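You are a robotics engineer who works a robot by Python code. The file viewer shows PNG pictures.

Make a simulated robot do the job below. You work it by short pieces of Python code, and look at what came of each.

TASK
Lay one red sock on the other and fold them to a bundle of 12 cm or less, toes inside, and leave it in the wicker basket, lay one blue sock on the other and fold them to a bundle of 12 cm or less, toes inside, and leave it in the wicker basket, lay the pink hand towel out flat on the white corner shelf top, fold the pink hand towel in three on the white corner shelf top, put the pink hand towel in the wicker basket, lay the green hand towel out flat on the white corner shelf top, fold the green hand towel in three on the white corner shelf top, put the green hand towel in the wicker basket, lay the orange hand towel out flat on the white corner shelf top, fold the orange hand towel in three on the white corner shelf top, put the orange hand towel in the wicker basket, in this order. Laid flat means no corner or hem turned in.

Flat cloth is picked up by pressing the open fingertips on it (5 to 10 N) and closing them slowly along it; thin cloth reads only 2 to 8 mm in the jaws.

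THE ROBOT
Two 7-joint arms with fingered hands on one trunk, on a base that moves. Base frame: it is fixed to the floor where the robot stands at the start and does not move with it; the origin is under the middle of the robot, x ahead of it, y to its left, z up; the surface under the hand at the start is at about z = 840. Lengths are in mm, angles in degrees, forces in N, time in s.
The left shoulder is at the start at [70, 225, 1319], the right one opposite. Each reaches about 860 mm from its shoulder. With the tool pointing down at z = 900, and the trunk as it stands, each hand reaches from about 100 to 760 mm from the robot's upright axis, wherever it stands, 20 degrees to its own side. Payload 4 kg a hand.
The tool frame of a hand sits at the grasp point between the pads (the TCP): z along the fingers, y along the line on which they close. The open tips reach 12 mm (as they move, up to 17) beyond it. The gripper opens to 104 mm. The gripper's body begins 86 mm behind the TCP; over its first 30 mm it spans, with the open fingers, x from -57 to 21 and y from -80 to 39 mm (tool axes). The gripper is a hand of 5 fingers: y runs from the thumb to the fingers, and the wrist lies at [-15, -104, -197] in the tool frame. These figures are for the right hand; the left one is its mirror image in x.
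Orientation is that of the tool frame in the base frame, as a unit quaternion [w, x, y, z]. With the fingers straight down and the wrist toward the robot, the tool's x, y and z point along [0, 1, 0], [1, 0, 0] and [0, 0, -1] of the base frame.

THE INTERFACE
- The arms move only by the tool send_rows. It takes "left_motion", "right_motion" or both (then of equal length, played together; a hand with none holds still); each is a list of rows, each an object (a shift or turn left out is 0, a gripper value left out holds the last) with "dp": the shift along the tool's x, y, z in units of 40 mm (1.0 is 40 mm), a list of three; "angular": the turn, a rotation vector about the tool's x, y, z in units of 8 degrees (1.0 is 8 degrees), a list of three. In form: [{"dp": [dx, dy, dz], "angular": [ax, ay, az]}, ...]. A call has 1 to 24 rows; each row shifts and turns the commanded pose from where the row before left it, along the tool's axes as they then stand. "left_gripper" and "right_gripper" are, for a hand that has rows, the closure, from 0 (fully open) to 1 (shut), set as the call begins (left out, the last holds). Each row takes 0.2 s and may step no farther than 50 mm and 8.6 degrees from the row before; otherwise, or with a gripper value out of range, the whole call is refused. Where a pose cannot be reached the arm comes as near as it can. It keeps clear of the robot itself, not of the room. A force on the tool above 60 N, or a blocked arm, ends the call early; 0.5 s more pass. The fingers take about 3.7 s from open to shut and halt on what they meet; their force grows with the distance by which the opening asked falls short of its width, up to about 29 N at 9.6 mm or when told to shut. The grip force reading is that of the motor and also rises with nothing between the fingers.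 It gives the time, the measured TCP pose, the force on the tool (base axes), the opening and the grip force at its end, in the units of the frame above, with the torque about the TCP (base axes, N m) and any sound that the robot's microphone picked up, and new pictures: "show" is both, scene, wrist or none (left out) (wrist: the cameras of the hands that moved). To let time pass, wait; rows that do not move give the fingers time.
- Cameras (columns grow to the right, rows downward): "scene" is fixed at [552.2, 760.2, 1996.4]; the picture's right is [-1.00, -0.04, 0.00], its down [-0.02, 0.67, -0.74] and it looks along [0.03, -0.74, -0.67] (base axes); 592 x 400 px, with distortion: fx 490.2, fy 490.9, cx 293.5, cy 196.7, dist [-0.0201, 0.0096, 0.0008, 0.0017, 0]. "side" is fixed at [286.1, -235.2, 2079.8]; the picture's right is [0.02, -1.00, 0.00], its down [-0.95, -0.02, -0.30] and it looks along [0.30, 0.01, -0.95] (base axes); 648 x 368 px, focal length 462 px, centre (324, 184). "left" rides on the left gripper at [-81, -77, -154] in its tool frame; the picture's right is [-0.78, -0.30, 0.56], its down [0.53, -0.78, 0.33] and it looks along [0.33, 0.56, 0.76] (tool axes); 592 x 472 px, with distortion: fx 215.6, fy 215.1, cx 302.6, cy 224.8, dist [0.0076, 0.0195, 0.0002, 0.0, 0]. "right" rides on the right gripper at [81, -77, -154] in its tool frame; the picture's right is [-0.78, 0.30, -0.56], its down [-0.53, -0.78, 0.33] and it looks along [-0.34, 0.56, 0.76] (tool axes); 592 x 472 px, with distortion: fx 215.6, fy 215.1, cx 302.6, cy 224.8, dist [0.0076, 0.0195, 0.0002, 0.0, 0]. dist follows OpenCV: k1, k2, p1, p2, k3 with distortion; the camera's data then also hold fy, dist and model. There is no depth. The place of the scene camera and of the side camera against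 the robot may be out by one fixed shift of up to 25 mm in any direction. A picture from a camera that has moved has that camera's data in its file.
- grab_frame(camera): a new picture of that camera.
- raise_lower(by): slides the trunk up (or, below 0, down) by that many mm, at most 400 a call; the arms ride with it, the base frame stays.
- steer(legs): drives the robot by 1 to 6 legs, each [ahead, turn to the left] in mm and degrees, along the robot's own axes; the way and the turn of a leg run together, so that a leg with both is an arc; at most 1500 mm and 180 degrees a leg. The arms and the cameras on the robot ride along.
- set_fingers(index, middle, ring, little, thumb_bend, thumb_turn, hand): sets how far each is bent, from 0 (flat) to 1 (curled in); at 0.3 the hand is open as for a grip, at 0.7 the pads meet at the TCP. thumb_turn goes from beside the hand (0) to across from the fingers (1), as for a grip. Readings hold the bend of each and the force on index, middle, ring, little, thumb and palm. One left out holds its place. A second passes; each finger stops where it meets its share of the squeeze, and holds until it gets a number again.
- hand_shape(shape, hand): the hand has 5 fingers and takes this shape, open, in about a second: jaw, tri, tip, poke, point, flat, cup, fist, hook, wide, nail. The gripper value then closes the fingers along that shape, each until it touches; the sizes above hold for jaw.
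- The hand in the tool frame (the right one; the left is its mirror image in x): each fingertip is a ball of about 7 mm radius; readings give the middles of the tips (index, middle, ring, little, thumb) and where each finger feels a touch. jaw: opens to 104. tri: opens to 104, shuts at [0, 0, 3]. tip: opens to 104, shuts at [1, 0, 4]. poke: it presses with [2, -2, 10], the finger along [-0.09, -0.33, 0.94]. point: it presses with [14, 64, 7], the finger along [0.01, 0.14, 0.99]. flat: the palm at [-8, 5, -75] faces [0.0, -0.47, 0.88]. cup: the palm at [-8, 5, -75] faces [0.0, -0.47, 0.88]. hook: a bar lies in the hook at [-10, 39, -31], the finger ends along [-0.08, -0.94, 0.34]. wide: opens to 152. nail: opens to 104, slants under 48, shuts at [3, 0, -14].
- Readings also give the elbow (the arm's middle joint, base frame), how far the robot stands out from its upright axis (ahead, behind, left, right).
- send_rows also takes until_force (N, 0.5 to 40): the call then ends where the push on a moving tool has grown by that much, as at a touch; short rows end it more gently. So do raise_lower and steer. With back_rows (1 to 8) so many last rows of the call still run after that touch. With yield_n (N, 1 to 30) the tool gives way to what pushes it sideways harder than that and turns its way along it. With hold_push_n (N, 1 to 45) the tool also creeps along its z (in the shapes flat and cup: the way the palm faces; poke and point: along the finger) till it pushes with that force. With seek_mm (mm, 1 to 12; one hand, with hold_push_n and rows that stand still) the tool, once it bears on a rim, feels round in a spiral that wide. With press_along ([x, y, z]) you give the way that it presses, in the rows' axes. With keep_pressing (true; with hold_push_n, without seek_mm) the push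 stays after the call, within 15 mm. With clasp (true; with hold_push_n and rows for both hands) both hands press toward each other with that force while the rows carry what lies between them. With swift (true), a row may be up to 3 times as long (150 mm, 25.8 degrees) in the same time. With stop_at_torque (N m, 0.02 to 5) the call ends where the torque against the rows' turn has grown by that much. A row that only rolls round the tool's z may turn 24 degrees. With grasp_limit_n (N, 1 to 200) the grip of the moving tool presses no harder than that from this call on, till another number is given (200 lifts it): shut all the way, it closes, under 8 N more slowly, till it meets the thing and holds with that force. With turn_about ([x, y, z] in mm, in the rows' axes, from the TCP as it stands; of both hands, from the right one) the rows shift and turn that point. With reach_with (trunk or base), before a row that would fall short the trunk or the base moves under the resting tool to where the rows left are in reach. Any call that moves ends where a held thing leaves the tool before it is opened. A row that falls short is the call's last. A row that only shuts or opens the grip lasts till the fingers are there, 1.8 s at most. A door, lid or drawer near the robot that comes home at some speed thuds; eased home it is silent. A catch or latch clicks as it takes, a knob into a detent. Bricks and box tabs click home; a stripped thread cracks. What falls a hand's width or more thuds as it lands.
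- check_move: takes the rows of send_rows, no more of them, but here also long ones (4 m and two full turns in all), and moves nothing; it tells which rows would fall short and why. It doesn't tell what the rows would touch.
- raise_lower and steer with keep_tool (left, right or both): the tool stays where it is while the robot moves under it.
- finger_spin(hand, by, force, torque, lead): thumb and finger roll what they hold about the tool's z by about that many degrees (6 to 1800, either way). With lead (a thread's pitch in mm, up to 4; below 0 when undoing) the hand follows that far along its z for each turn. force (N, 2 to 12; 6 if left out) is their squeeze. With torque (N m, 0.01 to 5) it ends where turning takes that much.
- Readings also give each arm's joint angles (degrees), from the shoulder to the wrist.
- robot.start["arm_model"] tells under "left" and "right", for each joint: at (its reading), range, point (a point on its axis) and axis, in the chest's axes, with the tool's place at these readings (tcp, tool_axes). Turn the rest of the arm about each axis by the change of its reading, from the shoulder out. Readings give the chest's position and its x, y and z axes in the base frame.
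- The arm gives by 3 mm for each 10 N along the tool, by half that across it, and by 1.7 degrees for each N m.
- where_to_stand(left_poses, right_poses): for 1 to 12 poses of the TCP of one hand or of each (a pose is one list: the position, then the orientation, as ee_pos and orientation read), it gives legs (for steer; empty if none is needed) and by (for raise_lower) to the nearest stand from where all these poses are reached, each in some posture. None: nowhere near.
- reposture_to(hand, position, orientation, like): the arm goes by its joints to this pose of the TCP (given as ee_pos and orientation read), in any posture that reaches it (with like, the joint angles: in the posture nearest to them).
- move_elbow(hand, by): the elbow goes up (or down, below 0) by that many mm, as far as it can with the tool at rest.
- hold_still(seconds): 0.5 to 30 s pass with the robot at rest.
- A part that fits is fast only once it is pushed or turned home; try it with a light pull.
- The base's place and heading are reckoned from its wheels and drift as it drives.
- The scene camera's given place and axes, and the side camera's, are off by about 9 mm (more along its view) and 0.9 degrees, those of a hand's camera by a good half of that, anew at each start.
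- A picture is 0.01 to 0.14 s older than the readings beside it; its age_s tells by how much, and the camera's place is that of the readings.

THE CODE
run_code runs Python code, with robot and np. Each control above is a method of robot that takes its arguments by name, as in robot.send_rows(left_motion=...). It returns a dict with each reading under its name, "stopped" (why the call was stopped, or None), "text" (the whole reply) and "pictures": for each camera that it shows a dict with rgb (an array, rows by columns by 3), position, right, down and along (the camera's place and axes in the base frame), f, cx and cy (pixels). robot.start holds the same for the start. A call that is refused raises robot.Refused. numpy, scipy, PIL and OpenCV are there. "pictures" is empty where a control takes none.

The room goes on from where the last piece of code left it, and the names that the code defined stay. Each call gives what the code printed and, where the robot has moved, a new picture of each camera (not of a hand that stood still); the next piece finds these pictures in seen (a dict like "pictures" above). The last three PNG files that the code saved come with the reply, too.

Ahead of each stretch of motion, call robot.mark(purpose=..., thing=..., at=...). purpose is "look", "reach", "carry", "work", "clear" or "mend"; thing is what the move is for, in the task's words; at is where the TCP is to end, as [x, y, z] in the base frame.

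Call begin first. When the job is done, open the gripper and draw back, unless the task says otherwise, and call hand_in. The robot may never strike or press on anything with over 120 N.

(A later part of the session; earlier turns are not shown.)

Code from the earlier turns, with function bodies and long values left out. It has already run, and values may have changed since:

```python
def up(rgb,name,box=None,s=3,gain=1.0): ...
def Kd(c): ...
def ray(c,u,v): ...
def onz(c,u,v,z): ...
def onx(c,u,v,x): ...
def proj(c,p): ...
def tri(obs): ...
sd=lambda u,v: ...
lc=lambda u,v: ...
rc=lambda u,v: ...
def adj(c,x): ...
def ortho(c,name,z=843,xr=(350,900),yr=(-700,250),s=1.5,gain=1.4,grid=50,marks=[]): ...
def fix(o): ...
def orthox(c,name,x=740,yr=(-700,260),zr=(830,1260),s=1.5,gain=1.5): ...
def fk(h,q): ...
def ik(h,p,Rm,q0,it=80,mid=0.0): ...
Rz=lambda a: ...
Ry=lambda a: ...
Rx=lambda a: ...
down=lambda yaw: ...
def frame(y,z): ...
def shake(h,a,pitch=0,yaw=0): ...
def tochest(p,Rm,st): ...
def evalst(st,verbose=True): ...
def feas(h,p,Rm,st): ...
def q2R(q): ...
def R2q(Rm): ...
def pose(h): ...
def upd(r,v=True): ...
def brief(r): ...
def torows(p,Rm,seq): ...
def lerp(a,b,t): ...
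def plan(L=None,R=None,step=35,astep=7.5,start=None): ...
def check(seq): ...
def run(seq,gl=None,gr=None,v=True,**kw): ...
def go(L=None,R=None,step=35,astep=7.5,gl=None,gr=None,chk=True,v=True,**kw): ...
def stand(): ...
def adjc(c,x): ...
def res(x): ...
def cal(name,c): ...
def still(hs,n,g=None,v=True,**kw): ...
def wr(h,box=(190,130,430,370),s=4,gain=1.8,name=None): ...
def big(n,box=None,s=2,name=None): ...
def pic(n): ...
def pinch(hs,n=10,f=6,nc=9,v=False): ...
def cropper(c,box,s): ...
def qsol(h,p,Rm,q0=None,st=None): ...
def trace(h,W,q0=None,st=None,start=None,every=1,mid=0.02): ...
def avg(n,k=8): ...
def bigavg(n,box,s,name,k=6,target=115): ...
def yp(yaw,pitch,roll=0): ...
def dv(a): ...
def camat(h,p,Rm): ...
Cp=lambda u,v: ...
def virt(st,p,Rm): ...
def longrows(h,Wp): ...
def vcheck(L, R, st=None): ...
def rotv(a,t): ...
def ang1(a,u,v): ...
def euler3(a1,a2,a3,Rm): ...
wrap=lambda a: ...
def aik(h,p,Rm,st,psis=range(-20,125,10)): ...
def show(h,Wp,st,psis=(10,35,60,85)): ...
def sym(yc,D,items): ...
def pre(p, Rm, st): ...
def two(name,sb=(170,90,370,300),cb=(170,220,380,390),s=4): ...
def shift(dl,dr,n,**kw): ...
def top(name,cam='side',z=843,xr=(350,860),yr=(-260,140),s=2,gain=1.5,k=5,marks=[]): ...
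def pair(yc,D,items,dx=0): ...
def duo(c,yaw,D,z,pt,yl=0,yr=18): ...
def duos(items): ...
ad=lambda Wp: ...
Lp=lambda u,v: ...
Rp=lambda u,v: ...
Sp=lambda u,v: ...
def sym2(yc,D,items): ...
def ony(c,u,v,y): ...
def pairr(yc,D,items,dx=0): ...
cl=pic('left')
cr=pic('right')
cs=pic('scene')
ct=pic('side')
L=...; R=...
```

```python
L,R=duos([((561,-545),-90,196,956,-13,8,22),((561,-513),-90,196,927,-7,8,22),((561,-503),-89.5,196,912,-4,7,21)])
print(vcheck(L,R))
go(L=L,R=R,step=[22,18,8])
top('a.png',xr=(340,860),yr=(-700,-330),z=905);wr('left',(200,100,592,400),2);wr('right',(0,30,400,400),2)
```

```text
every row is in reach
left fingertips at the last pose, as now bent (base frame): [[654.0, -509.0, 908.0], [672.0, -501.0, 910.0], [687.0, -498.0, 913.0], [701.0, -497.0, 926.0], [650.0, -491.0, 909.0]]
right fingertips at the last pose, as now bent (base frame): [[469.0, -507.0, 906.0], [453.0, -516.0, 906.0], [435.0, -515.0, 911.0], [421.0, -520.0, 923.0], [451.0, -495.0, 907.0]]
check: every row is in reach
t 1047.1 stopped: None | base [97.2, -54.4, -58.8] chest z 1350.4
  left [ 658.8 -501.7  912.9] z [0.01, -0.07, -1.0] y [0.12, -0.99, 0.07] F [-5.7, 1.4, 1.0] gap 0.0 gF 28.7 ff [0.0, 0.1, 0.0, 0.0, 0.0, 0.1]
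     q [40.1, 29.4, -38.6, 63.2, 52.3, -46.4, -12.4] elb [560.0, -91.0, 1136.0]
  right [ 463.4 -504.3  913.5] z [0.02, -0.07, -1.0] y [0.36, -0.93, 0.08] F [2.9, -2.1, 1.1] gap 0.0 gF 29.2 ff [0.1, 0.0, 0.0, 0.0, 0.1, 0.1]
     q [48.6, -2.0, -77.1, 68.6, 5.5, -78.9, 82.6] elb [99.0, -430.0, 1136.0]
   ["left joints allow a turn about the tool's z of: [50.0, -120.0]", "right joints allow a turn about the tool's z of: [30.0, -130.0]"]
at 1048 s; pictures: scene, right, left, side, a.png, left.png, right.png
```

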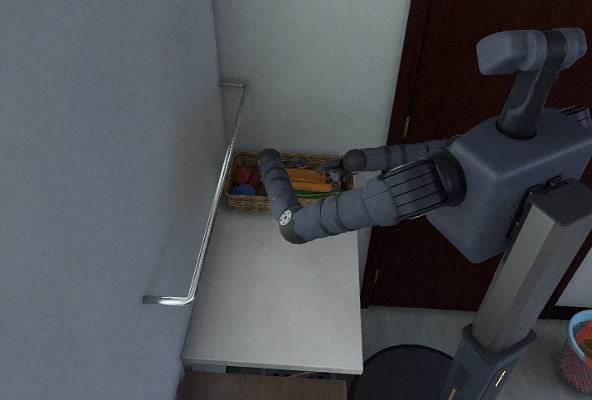

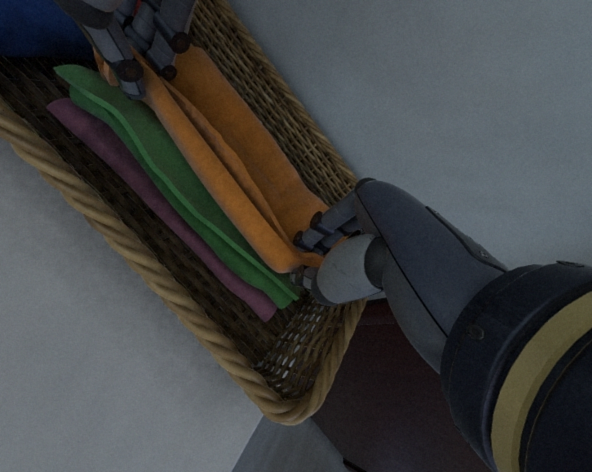

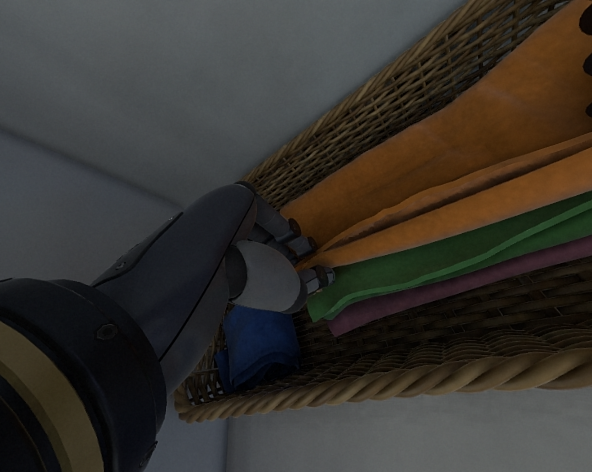

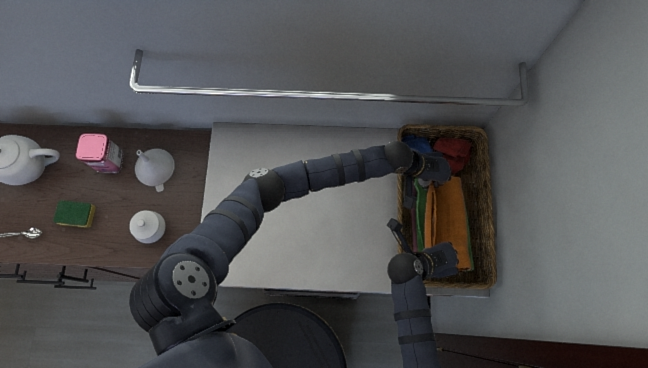

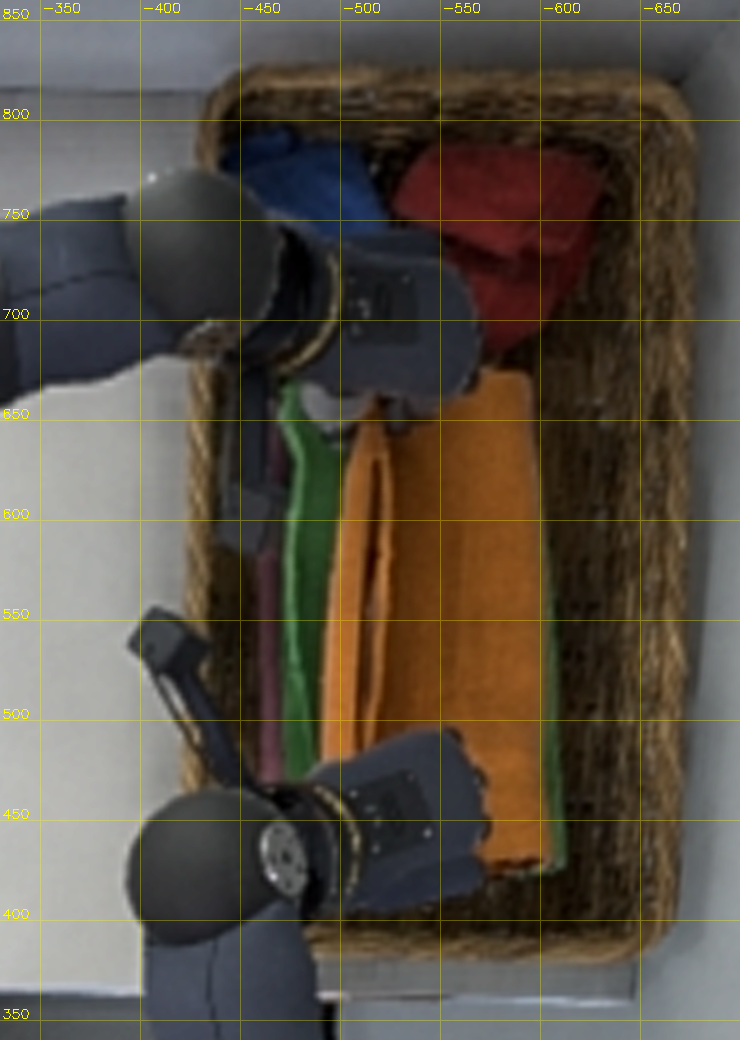

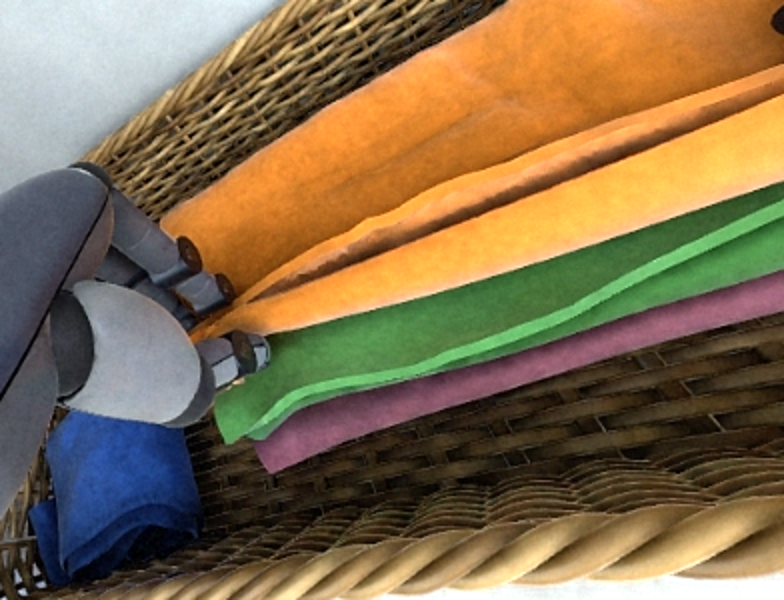

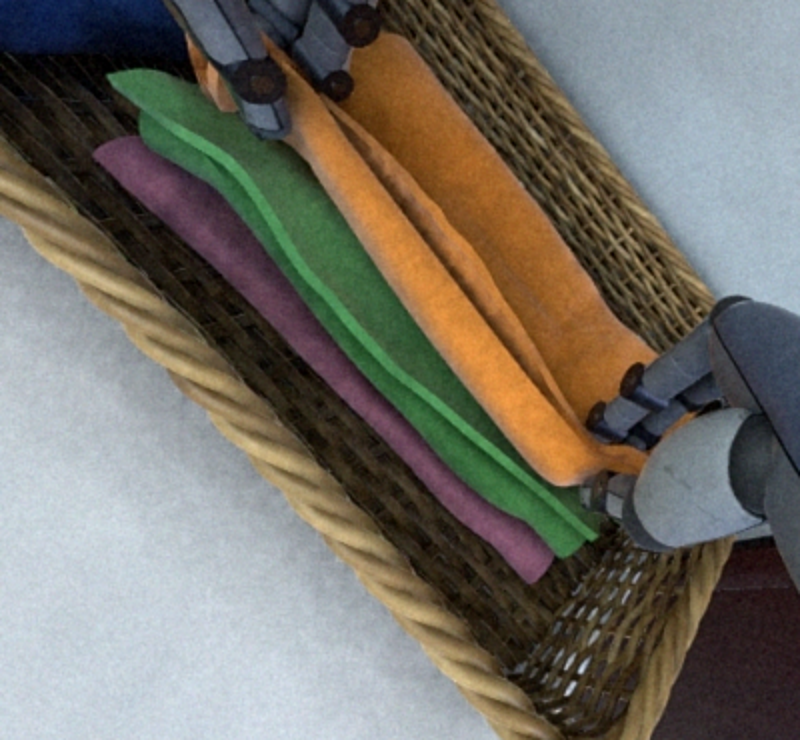

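```python
robot.mark(purpose='clear',thing='orange hand towel',at=[450,-470,1030])
still(['left','right'],6,.64,v=False)
L,R=duos([((561,-483),-89.5,196,918,-4,7,21),((561,-474),-89.5,196,957,-6,7,21),((548,-462),-88,196,1035,-10,6,21)])
print(vcheck(L,R))
go(L=L,R=R,step=[10,18,28])
top('a.png',xr=(340,860),yr=(-700,-330),z=905);big('left',(150,0,592,472),2);big('right',(0,0,400,472),2)
```

```text
every row is in reach
left fingertips at the last pose, as now bent (base frame): [[643.0, -485.0, 1035.0], [660.0, -482.0, 1035.0], [676.0, -479.0, 1040.0], [692.0, -477.0, 1052.0], [642.0, -432.0, 1027.0]]
right fingertips at the last pose, as now bent (base frame): [[461.0, -487.0, 1032.0], [446.0, -493.0, 1032.0], [431.0, -500.0, 1036.0], [417.0, -506.0, 1048.0], [435.0, -441.0, 1025.0]]
check: every row is in reach
t 1053.2 stopped: None | base [97.2, -54.4, -58.8] chest z 1349.8
  left [ 645.7 -458.  1034.9] z [0.03, -0.17, -0.99] y [0.14, -0.98, 0.17] F [-1.0, 0.4, -2.3] gap 37.2 gF 0.0 ff [0.0, 0.0, 0.0, 0.1, 0.0, 0.1]
     q [34.9, 42.7, -31.8, 92.7, 50.3, -56.0, 2.6] elb [592.0, -19.0, 1155.0]
  right [ 445.7 -464.  1032. ] z [0.06, -0.14, -0.99] y [0.39, -0.91, 0.16] F [-4.8, -1.1, -0.1] gap 38.8 gF 0.1 ff [0.0, 0.1, 0.0, 0.0, 0.1, 0.0]
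     q [55.9, 1.7, -78.3, 92.3, 9.1, -98.5, 84.2] elb [94.0, -463.0, 1168.0]
   ["left joints allow a turn about the tool's z of: [150.0, -140.0]", "right joints allow a turn about the tool's z of: [30.0, -190.0]"]
at 1053 s; pictures: scene, right, left, side, a.png, left.png, right.png
```

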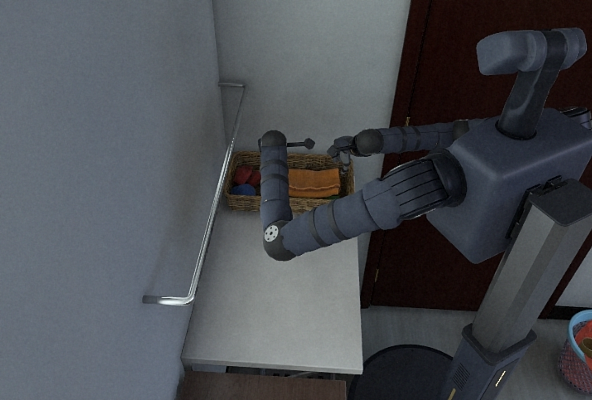

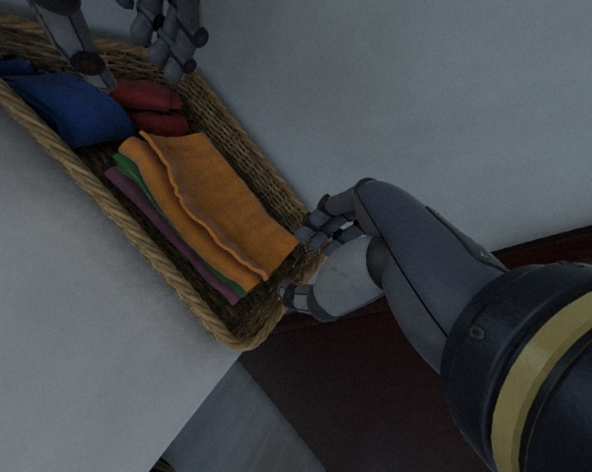

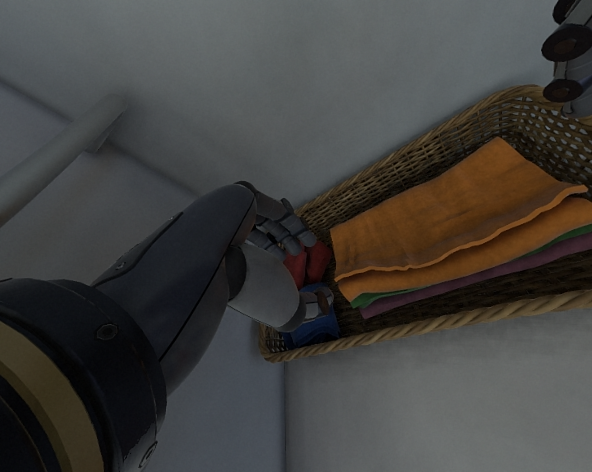

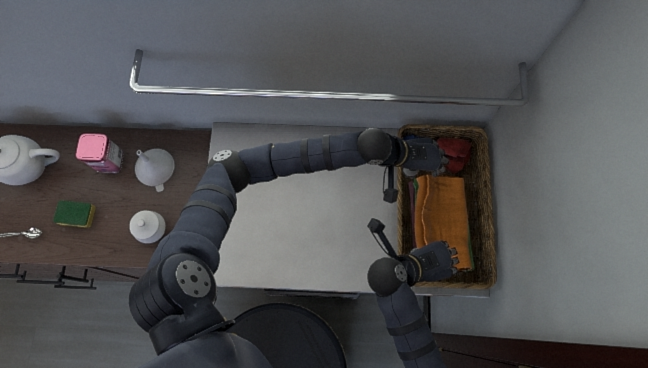

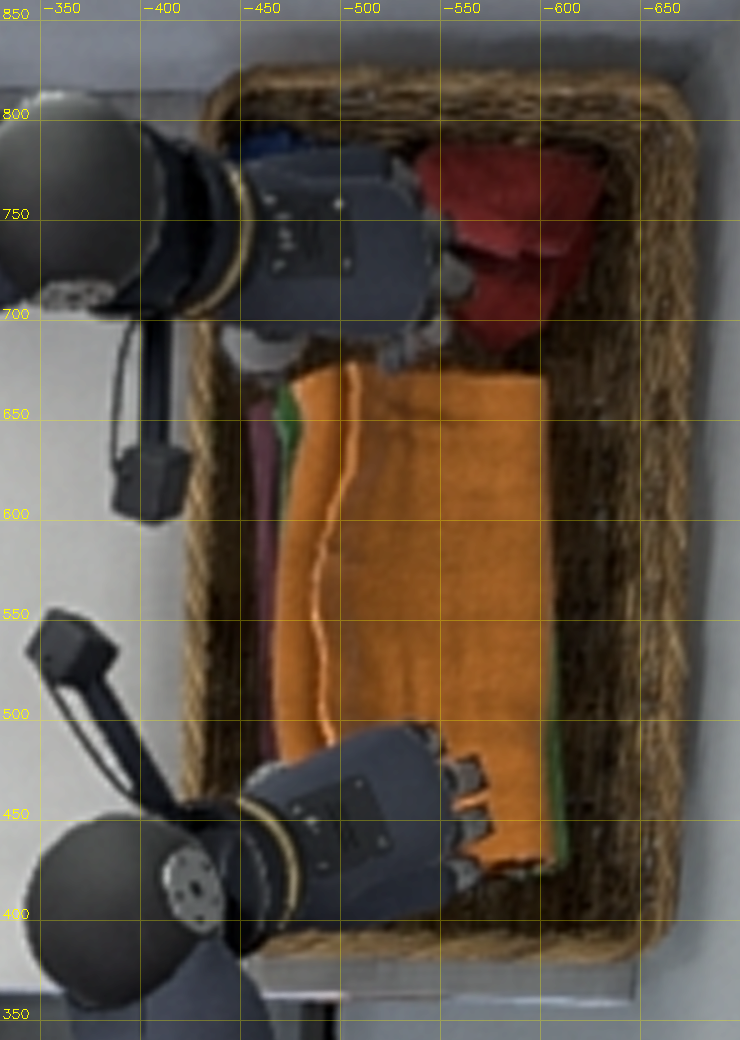

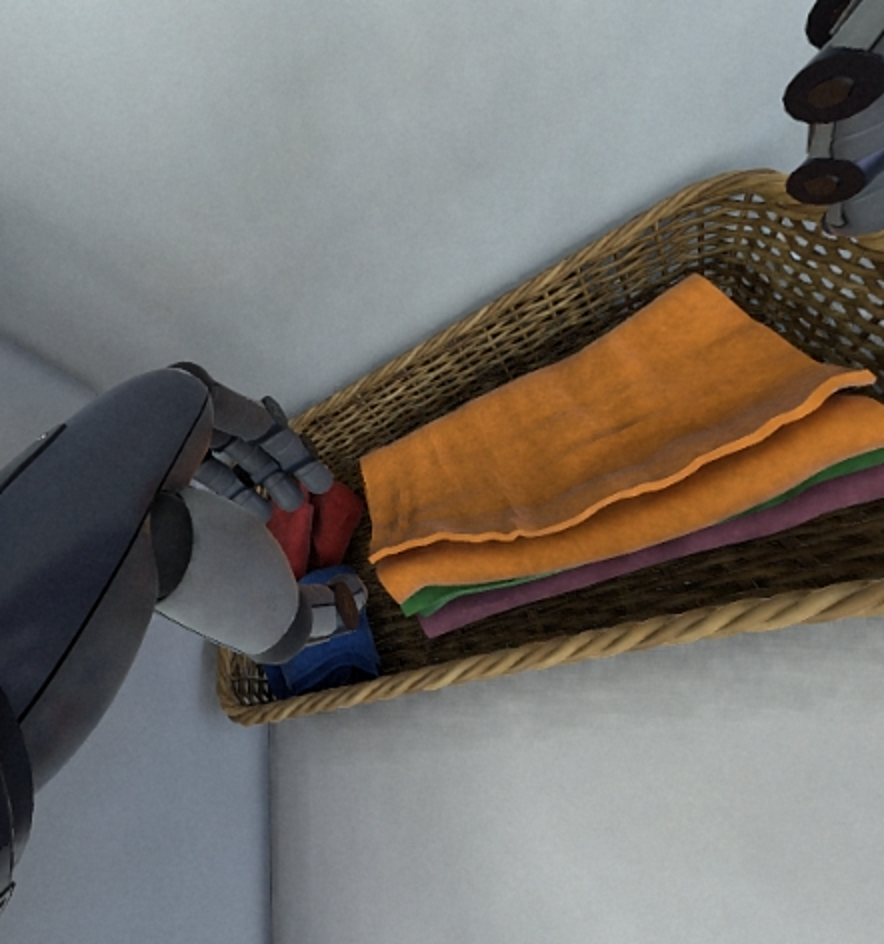

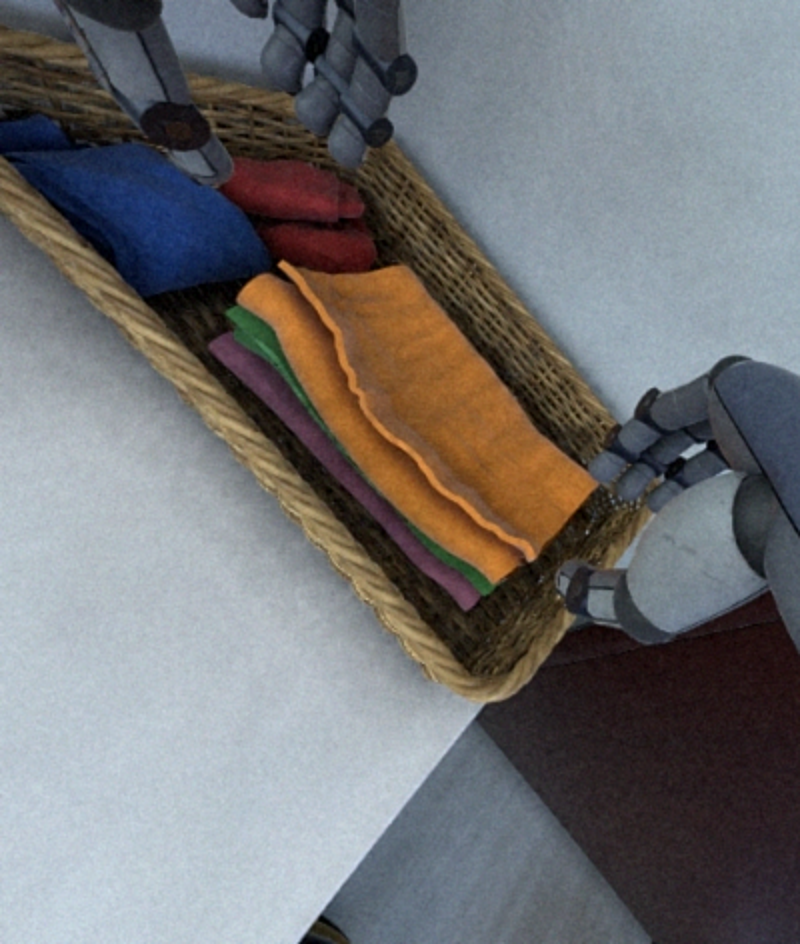

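```python
robot.mark(purpose='clear',thing='wicker basket',at=[300,-400,1090])
L=[((560,-300,1090),yp(-66,-15))];R=[((310,-410,1090),yp(-52,-15))]
print(vcheck(L,R))
go(L=L,R=R,step=34,gl=0.0,gr=0.0,v=False)
upd(robot.hold_still(seconds=1.5))
top('a.png',xr=(360,840),yr=(-690,-390),z=880,s=2.4,gain=1.8,k=8);bigavg('scene',(215,140,365,225),7,'s.png',k=8);bigavg('side',(390,118,505,190),9,'t.png',k=10)
```

```text
every row is in reach
left fingertips at the last pose, as now bent (base frame): [[564.0, -327.0, 1093.0], [580.0, -320.0, 1093.0], [594.0, -312.0, 1097.0], [608.0, -304.0, 1109.0], [549.0, -277.0, 1080.0]]
right fingertips at the last pose, as now bent (base frame): [[331.0, -427.0, 1093.0], [317.0, -438.0, 1093.0], [304.0, -448.0, 1097.0], [291.0, -456.0, 1109.0], [294.0, -390.0, 1080.0]]
check: every row is in reach
t 1056.8 stopped: None | base [97.2, -54.4, -58.8] chest z 1350.3
  left [ 559.6 -300.  1089.8] z [0.11, -0.23, -0.97] y [0.39, -0.88, 0.26] F [0.9, 0.8, -0.8] gap 98.3 gF 0.1 ff [0.1, 0.0, 0.1, 0.0, 0.1, 0.1]
     q [-1.9, 61.5, -10.3, 139.3, 27.2, -64.4, 44.3] elb [580.0, 140.0, 1189.0]
  right [ 309.6 -409.8 1089.4] z [0.16, -0.21, -0.96] y [0.59, -0.76, 0.26] F [-2.4, -1.8, 0.6] gap 96.4 gF 0.0 ff [0.0, 0.0, 0.1, 0.1, 0.0, 0.0]
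     q [54.9, 21.6, -83.2, 134.1, 6.1, -107.9, 81.9] elb [-11.0, -507.0, 1172.0]
at 1070 s; pictures: scene, right, left, side, a.png, s.png, t.png
```

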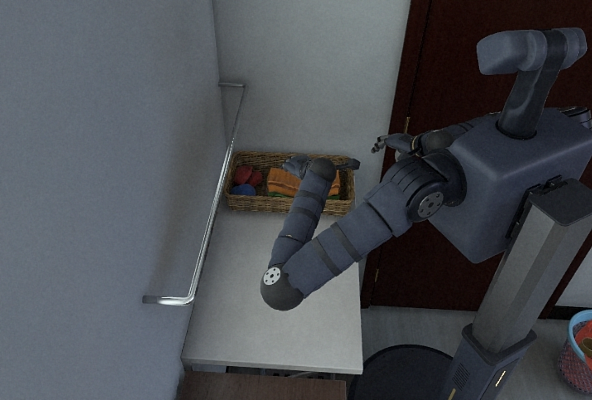

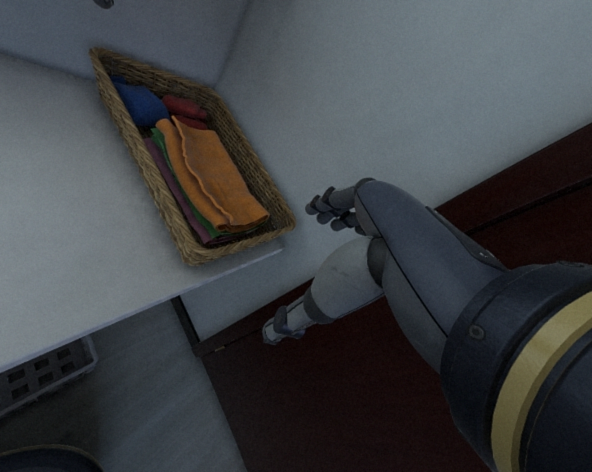

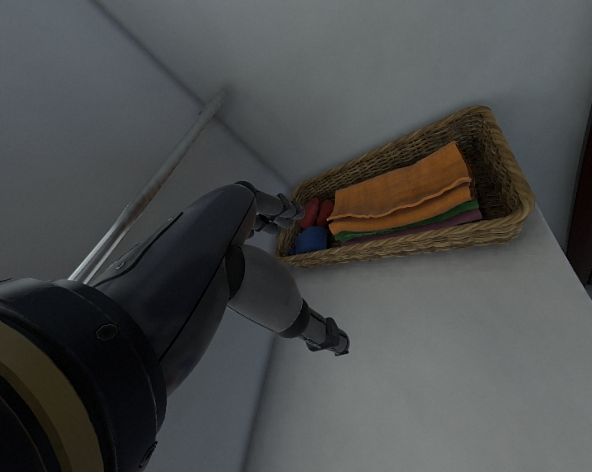

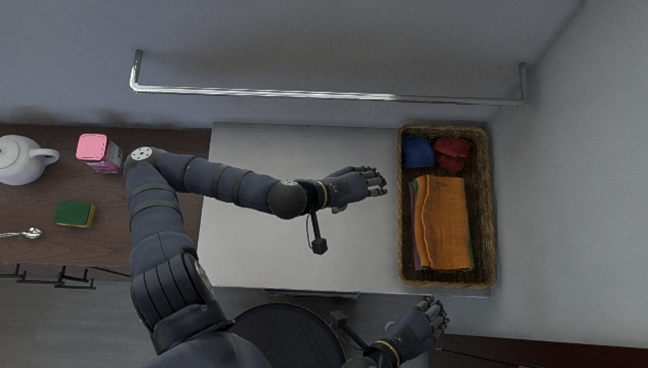

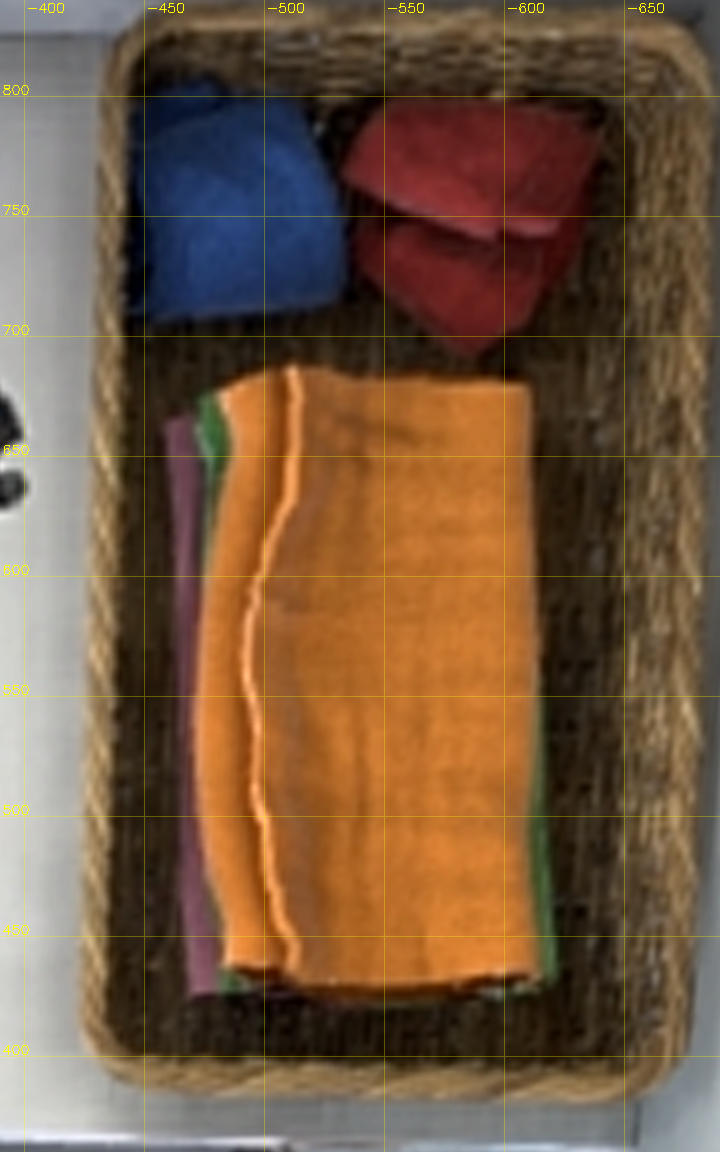

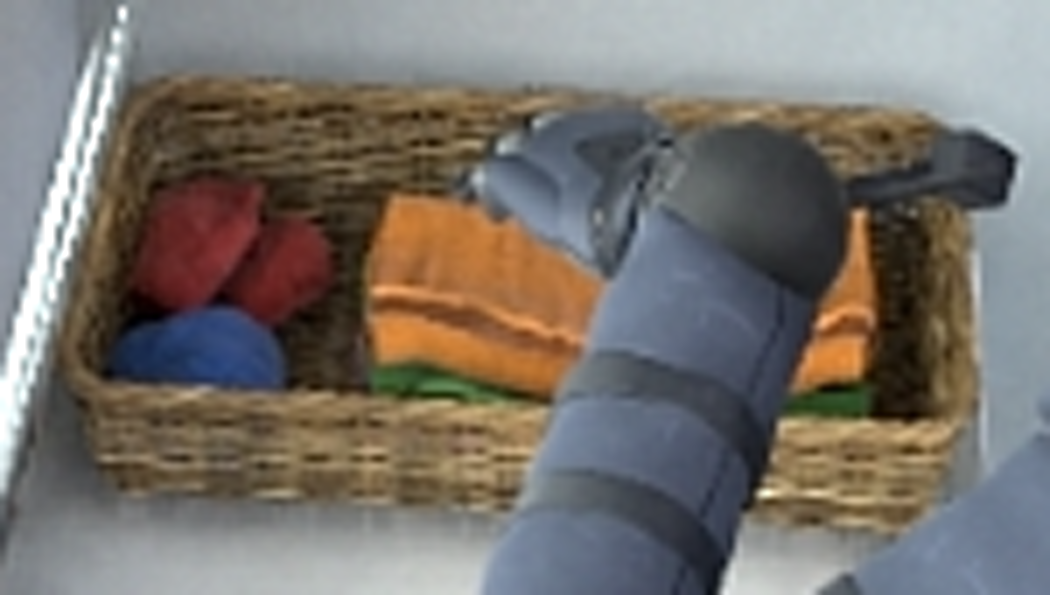

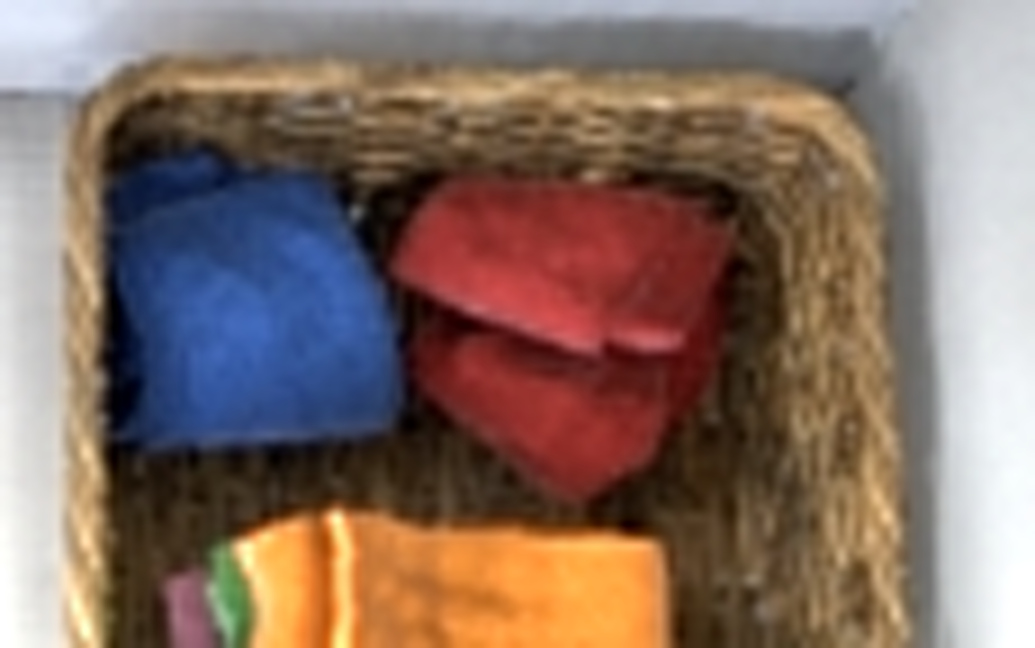

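Request:
hand_in()

```text
Handed in.
```

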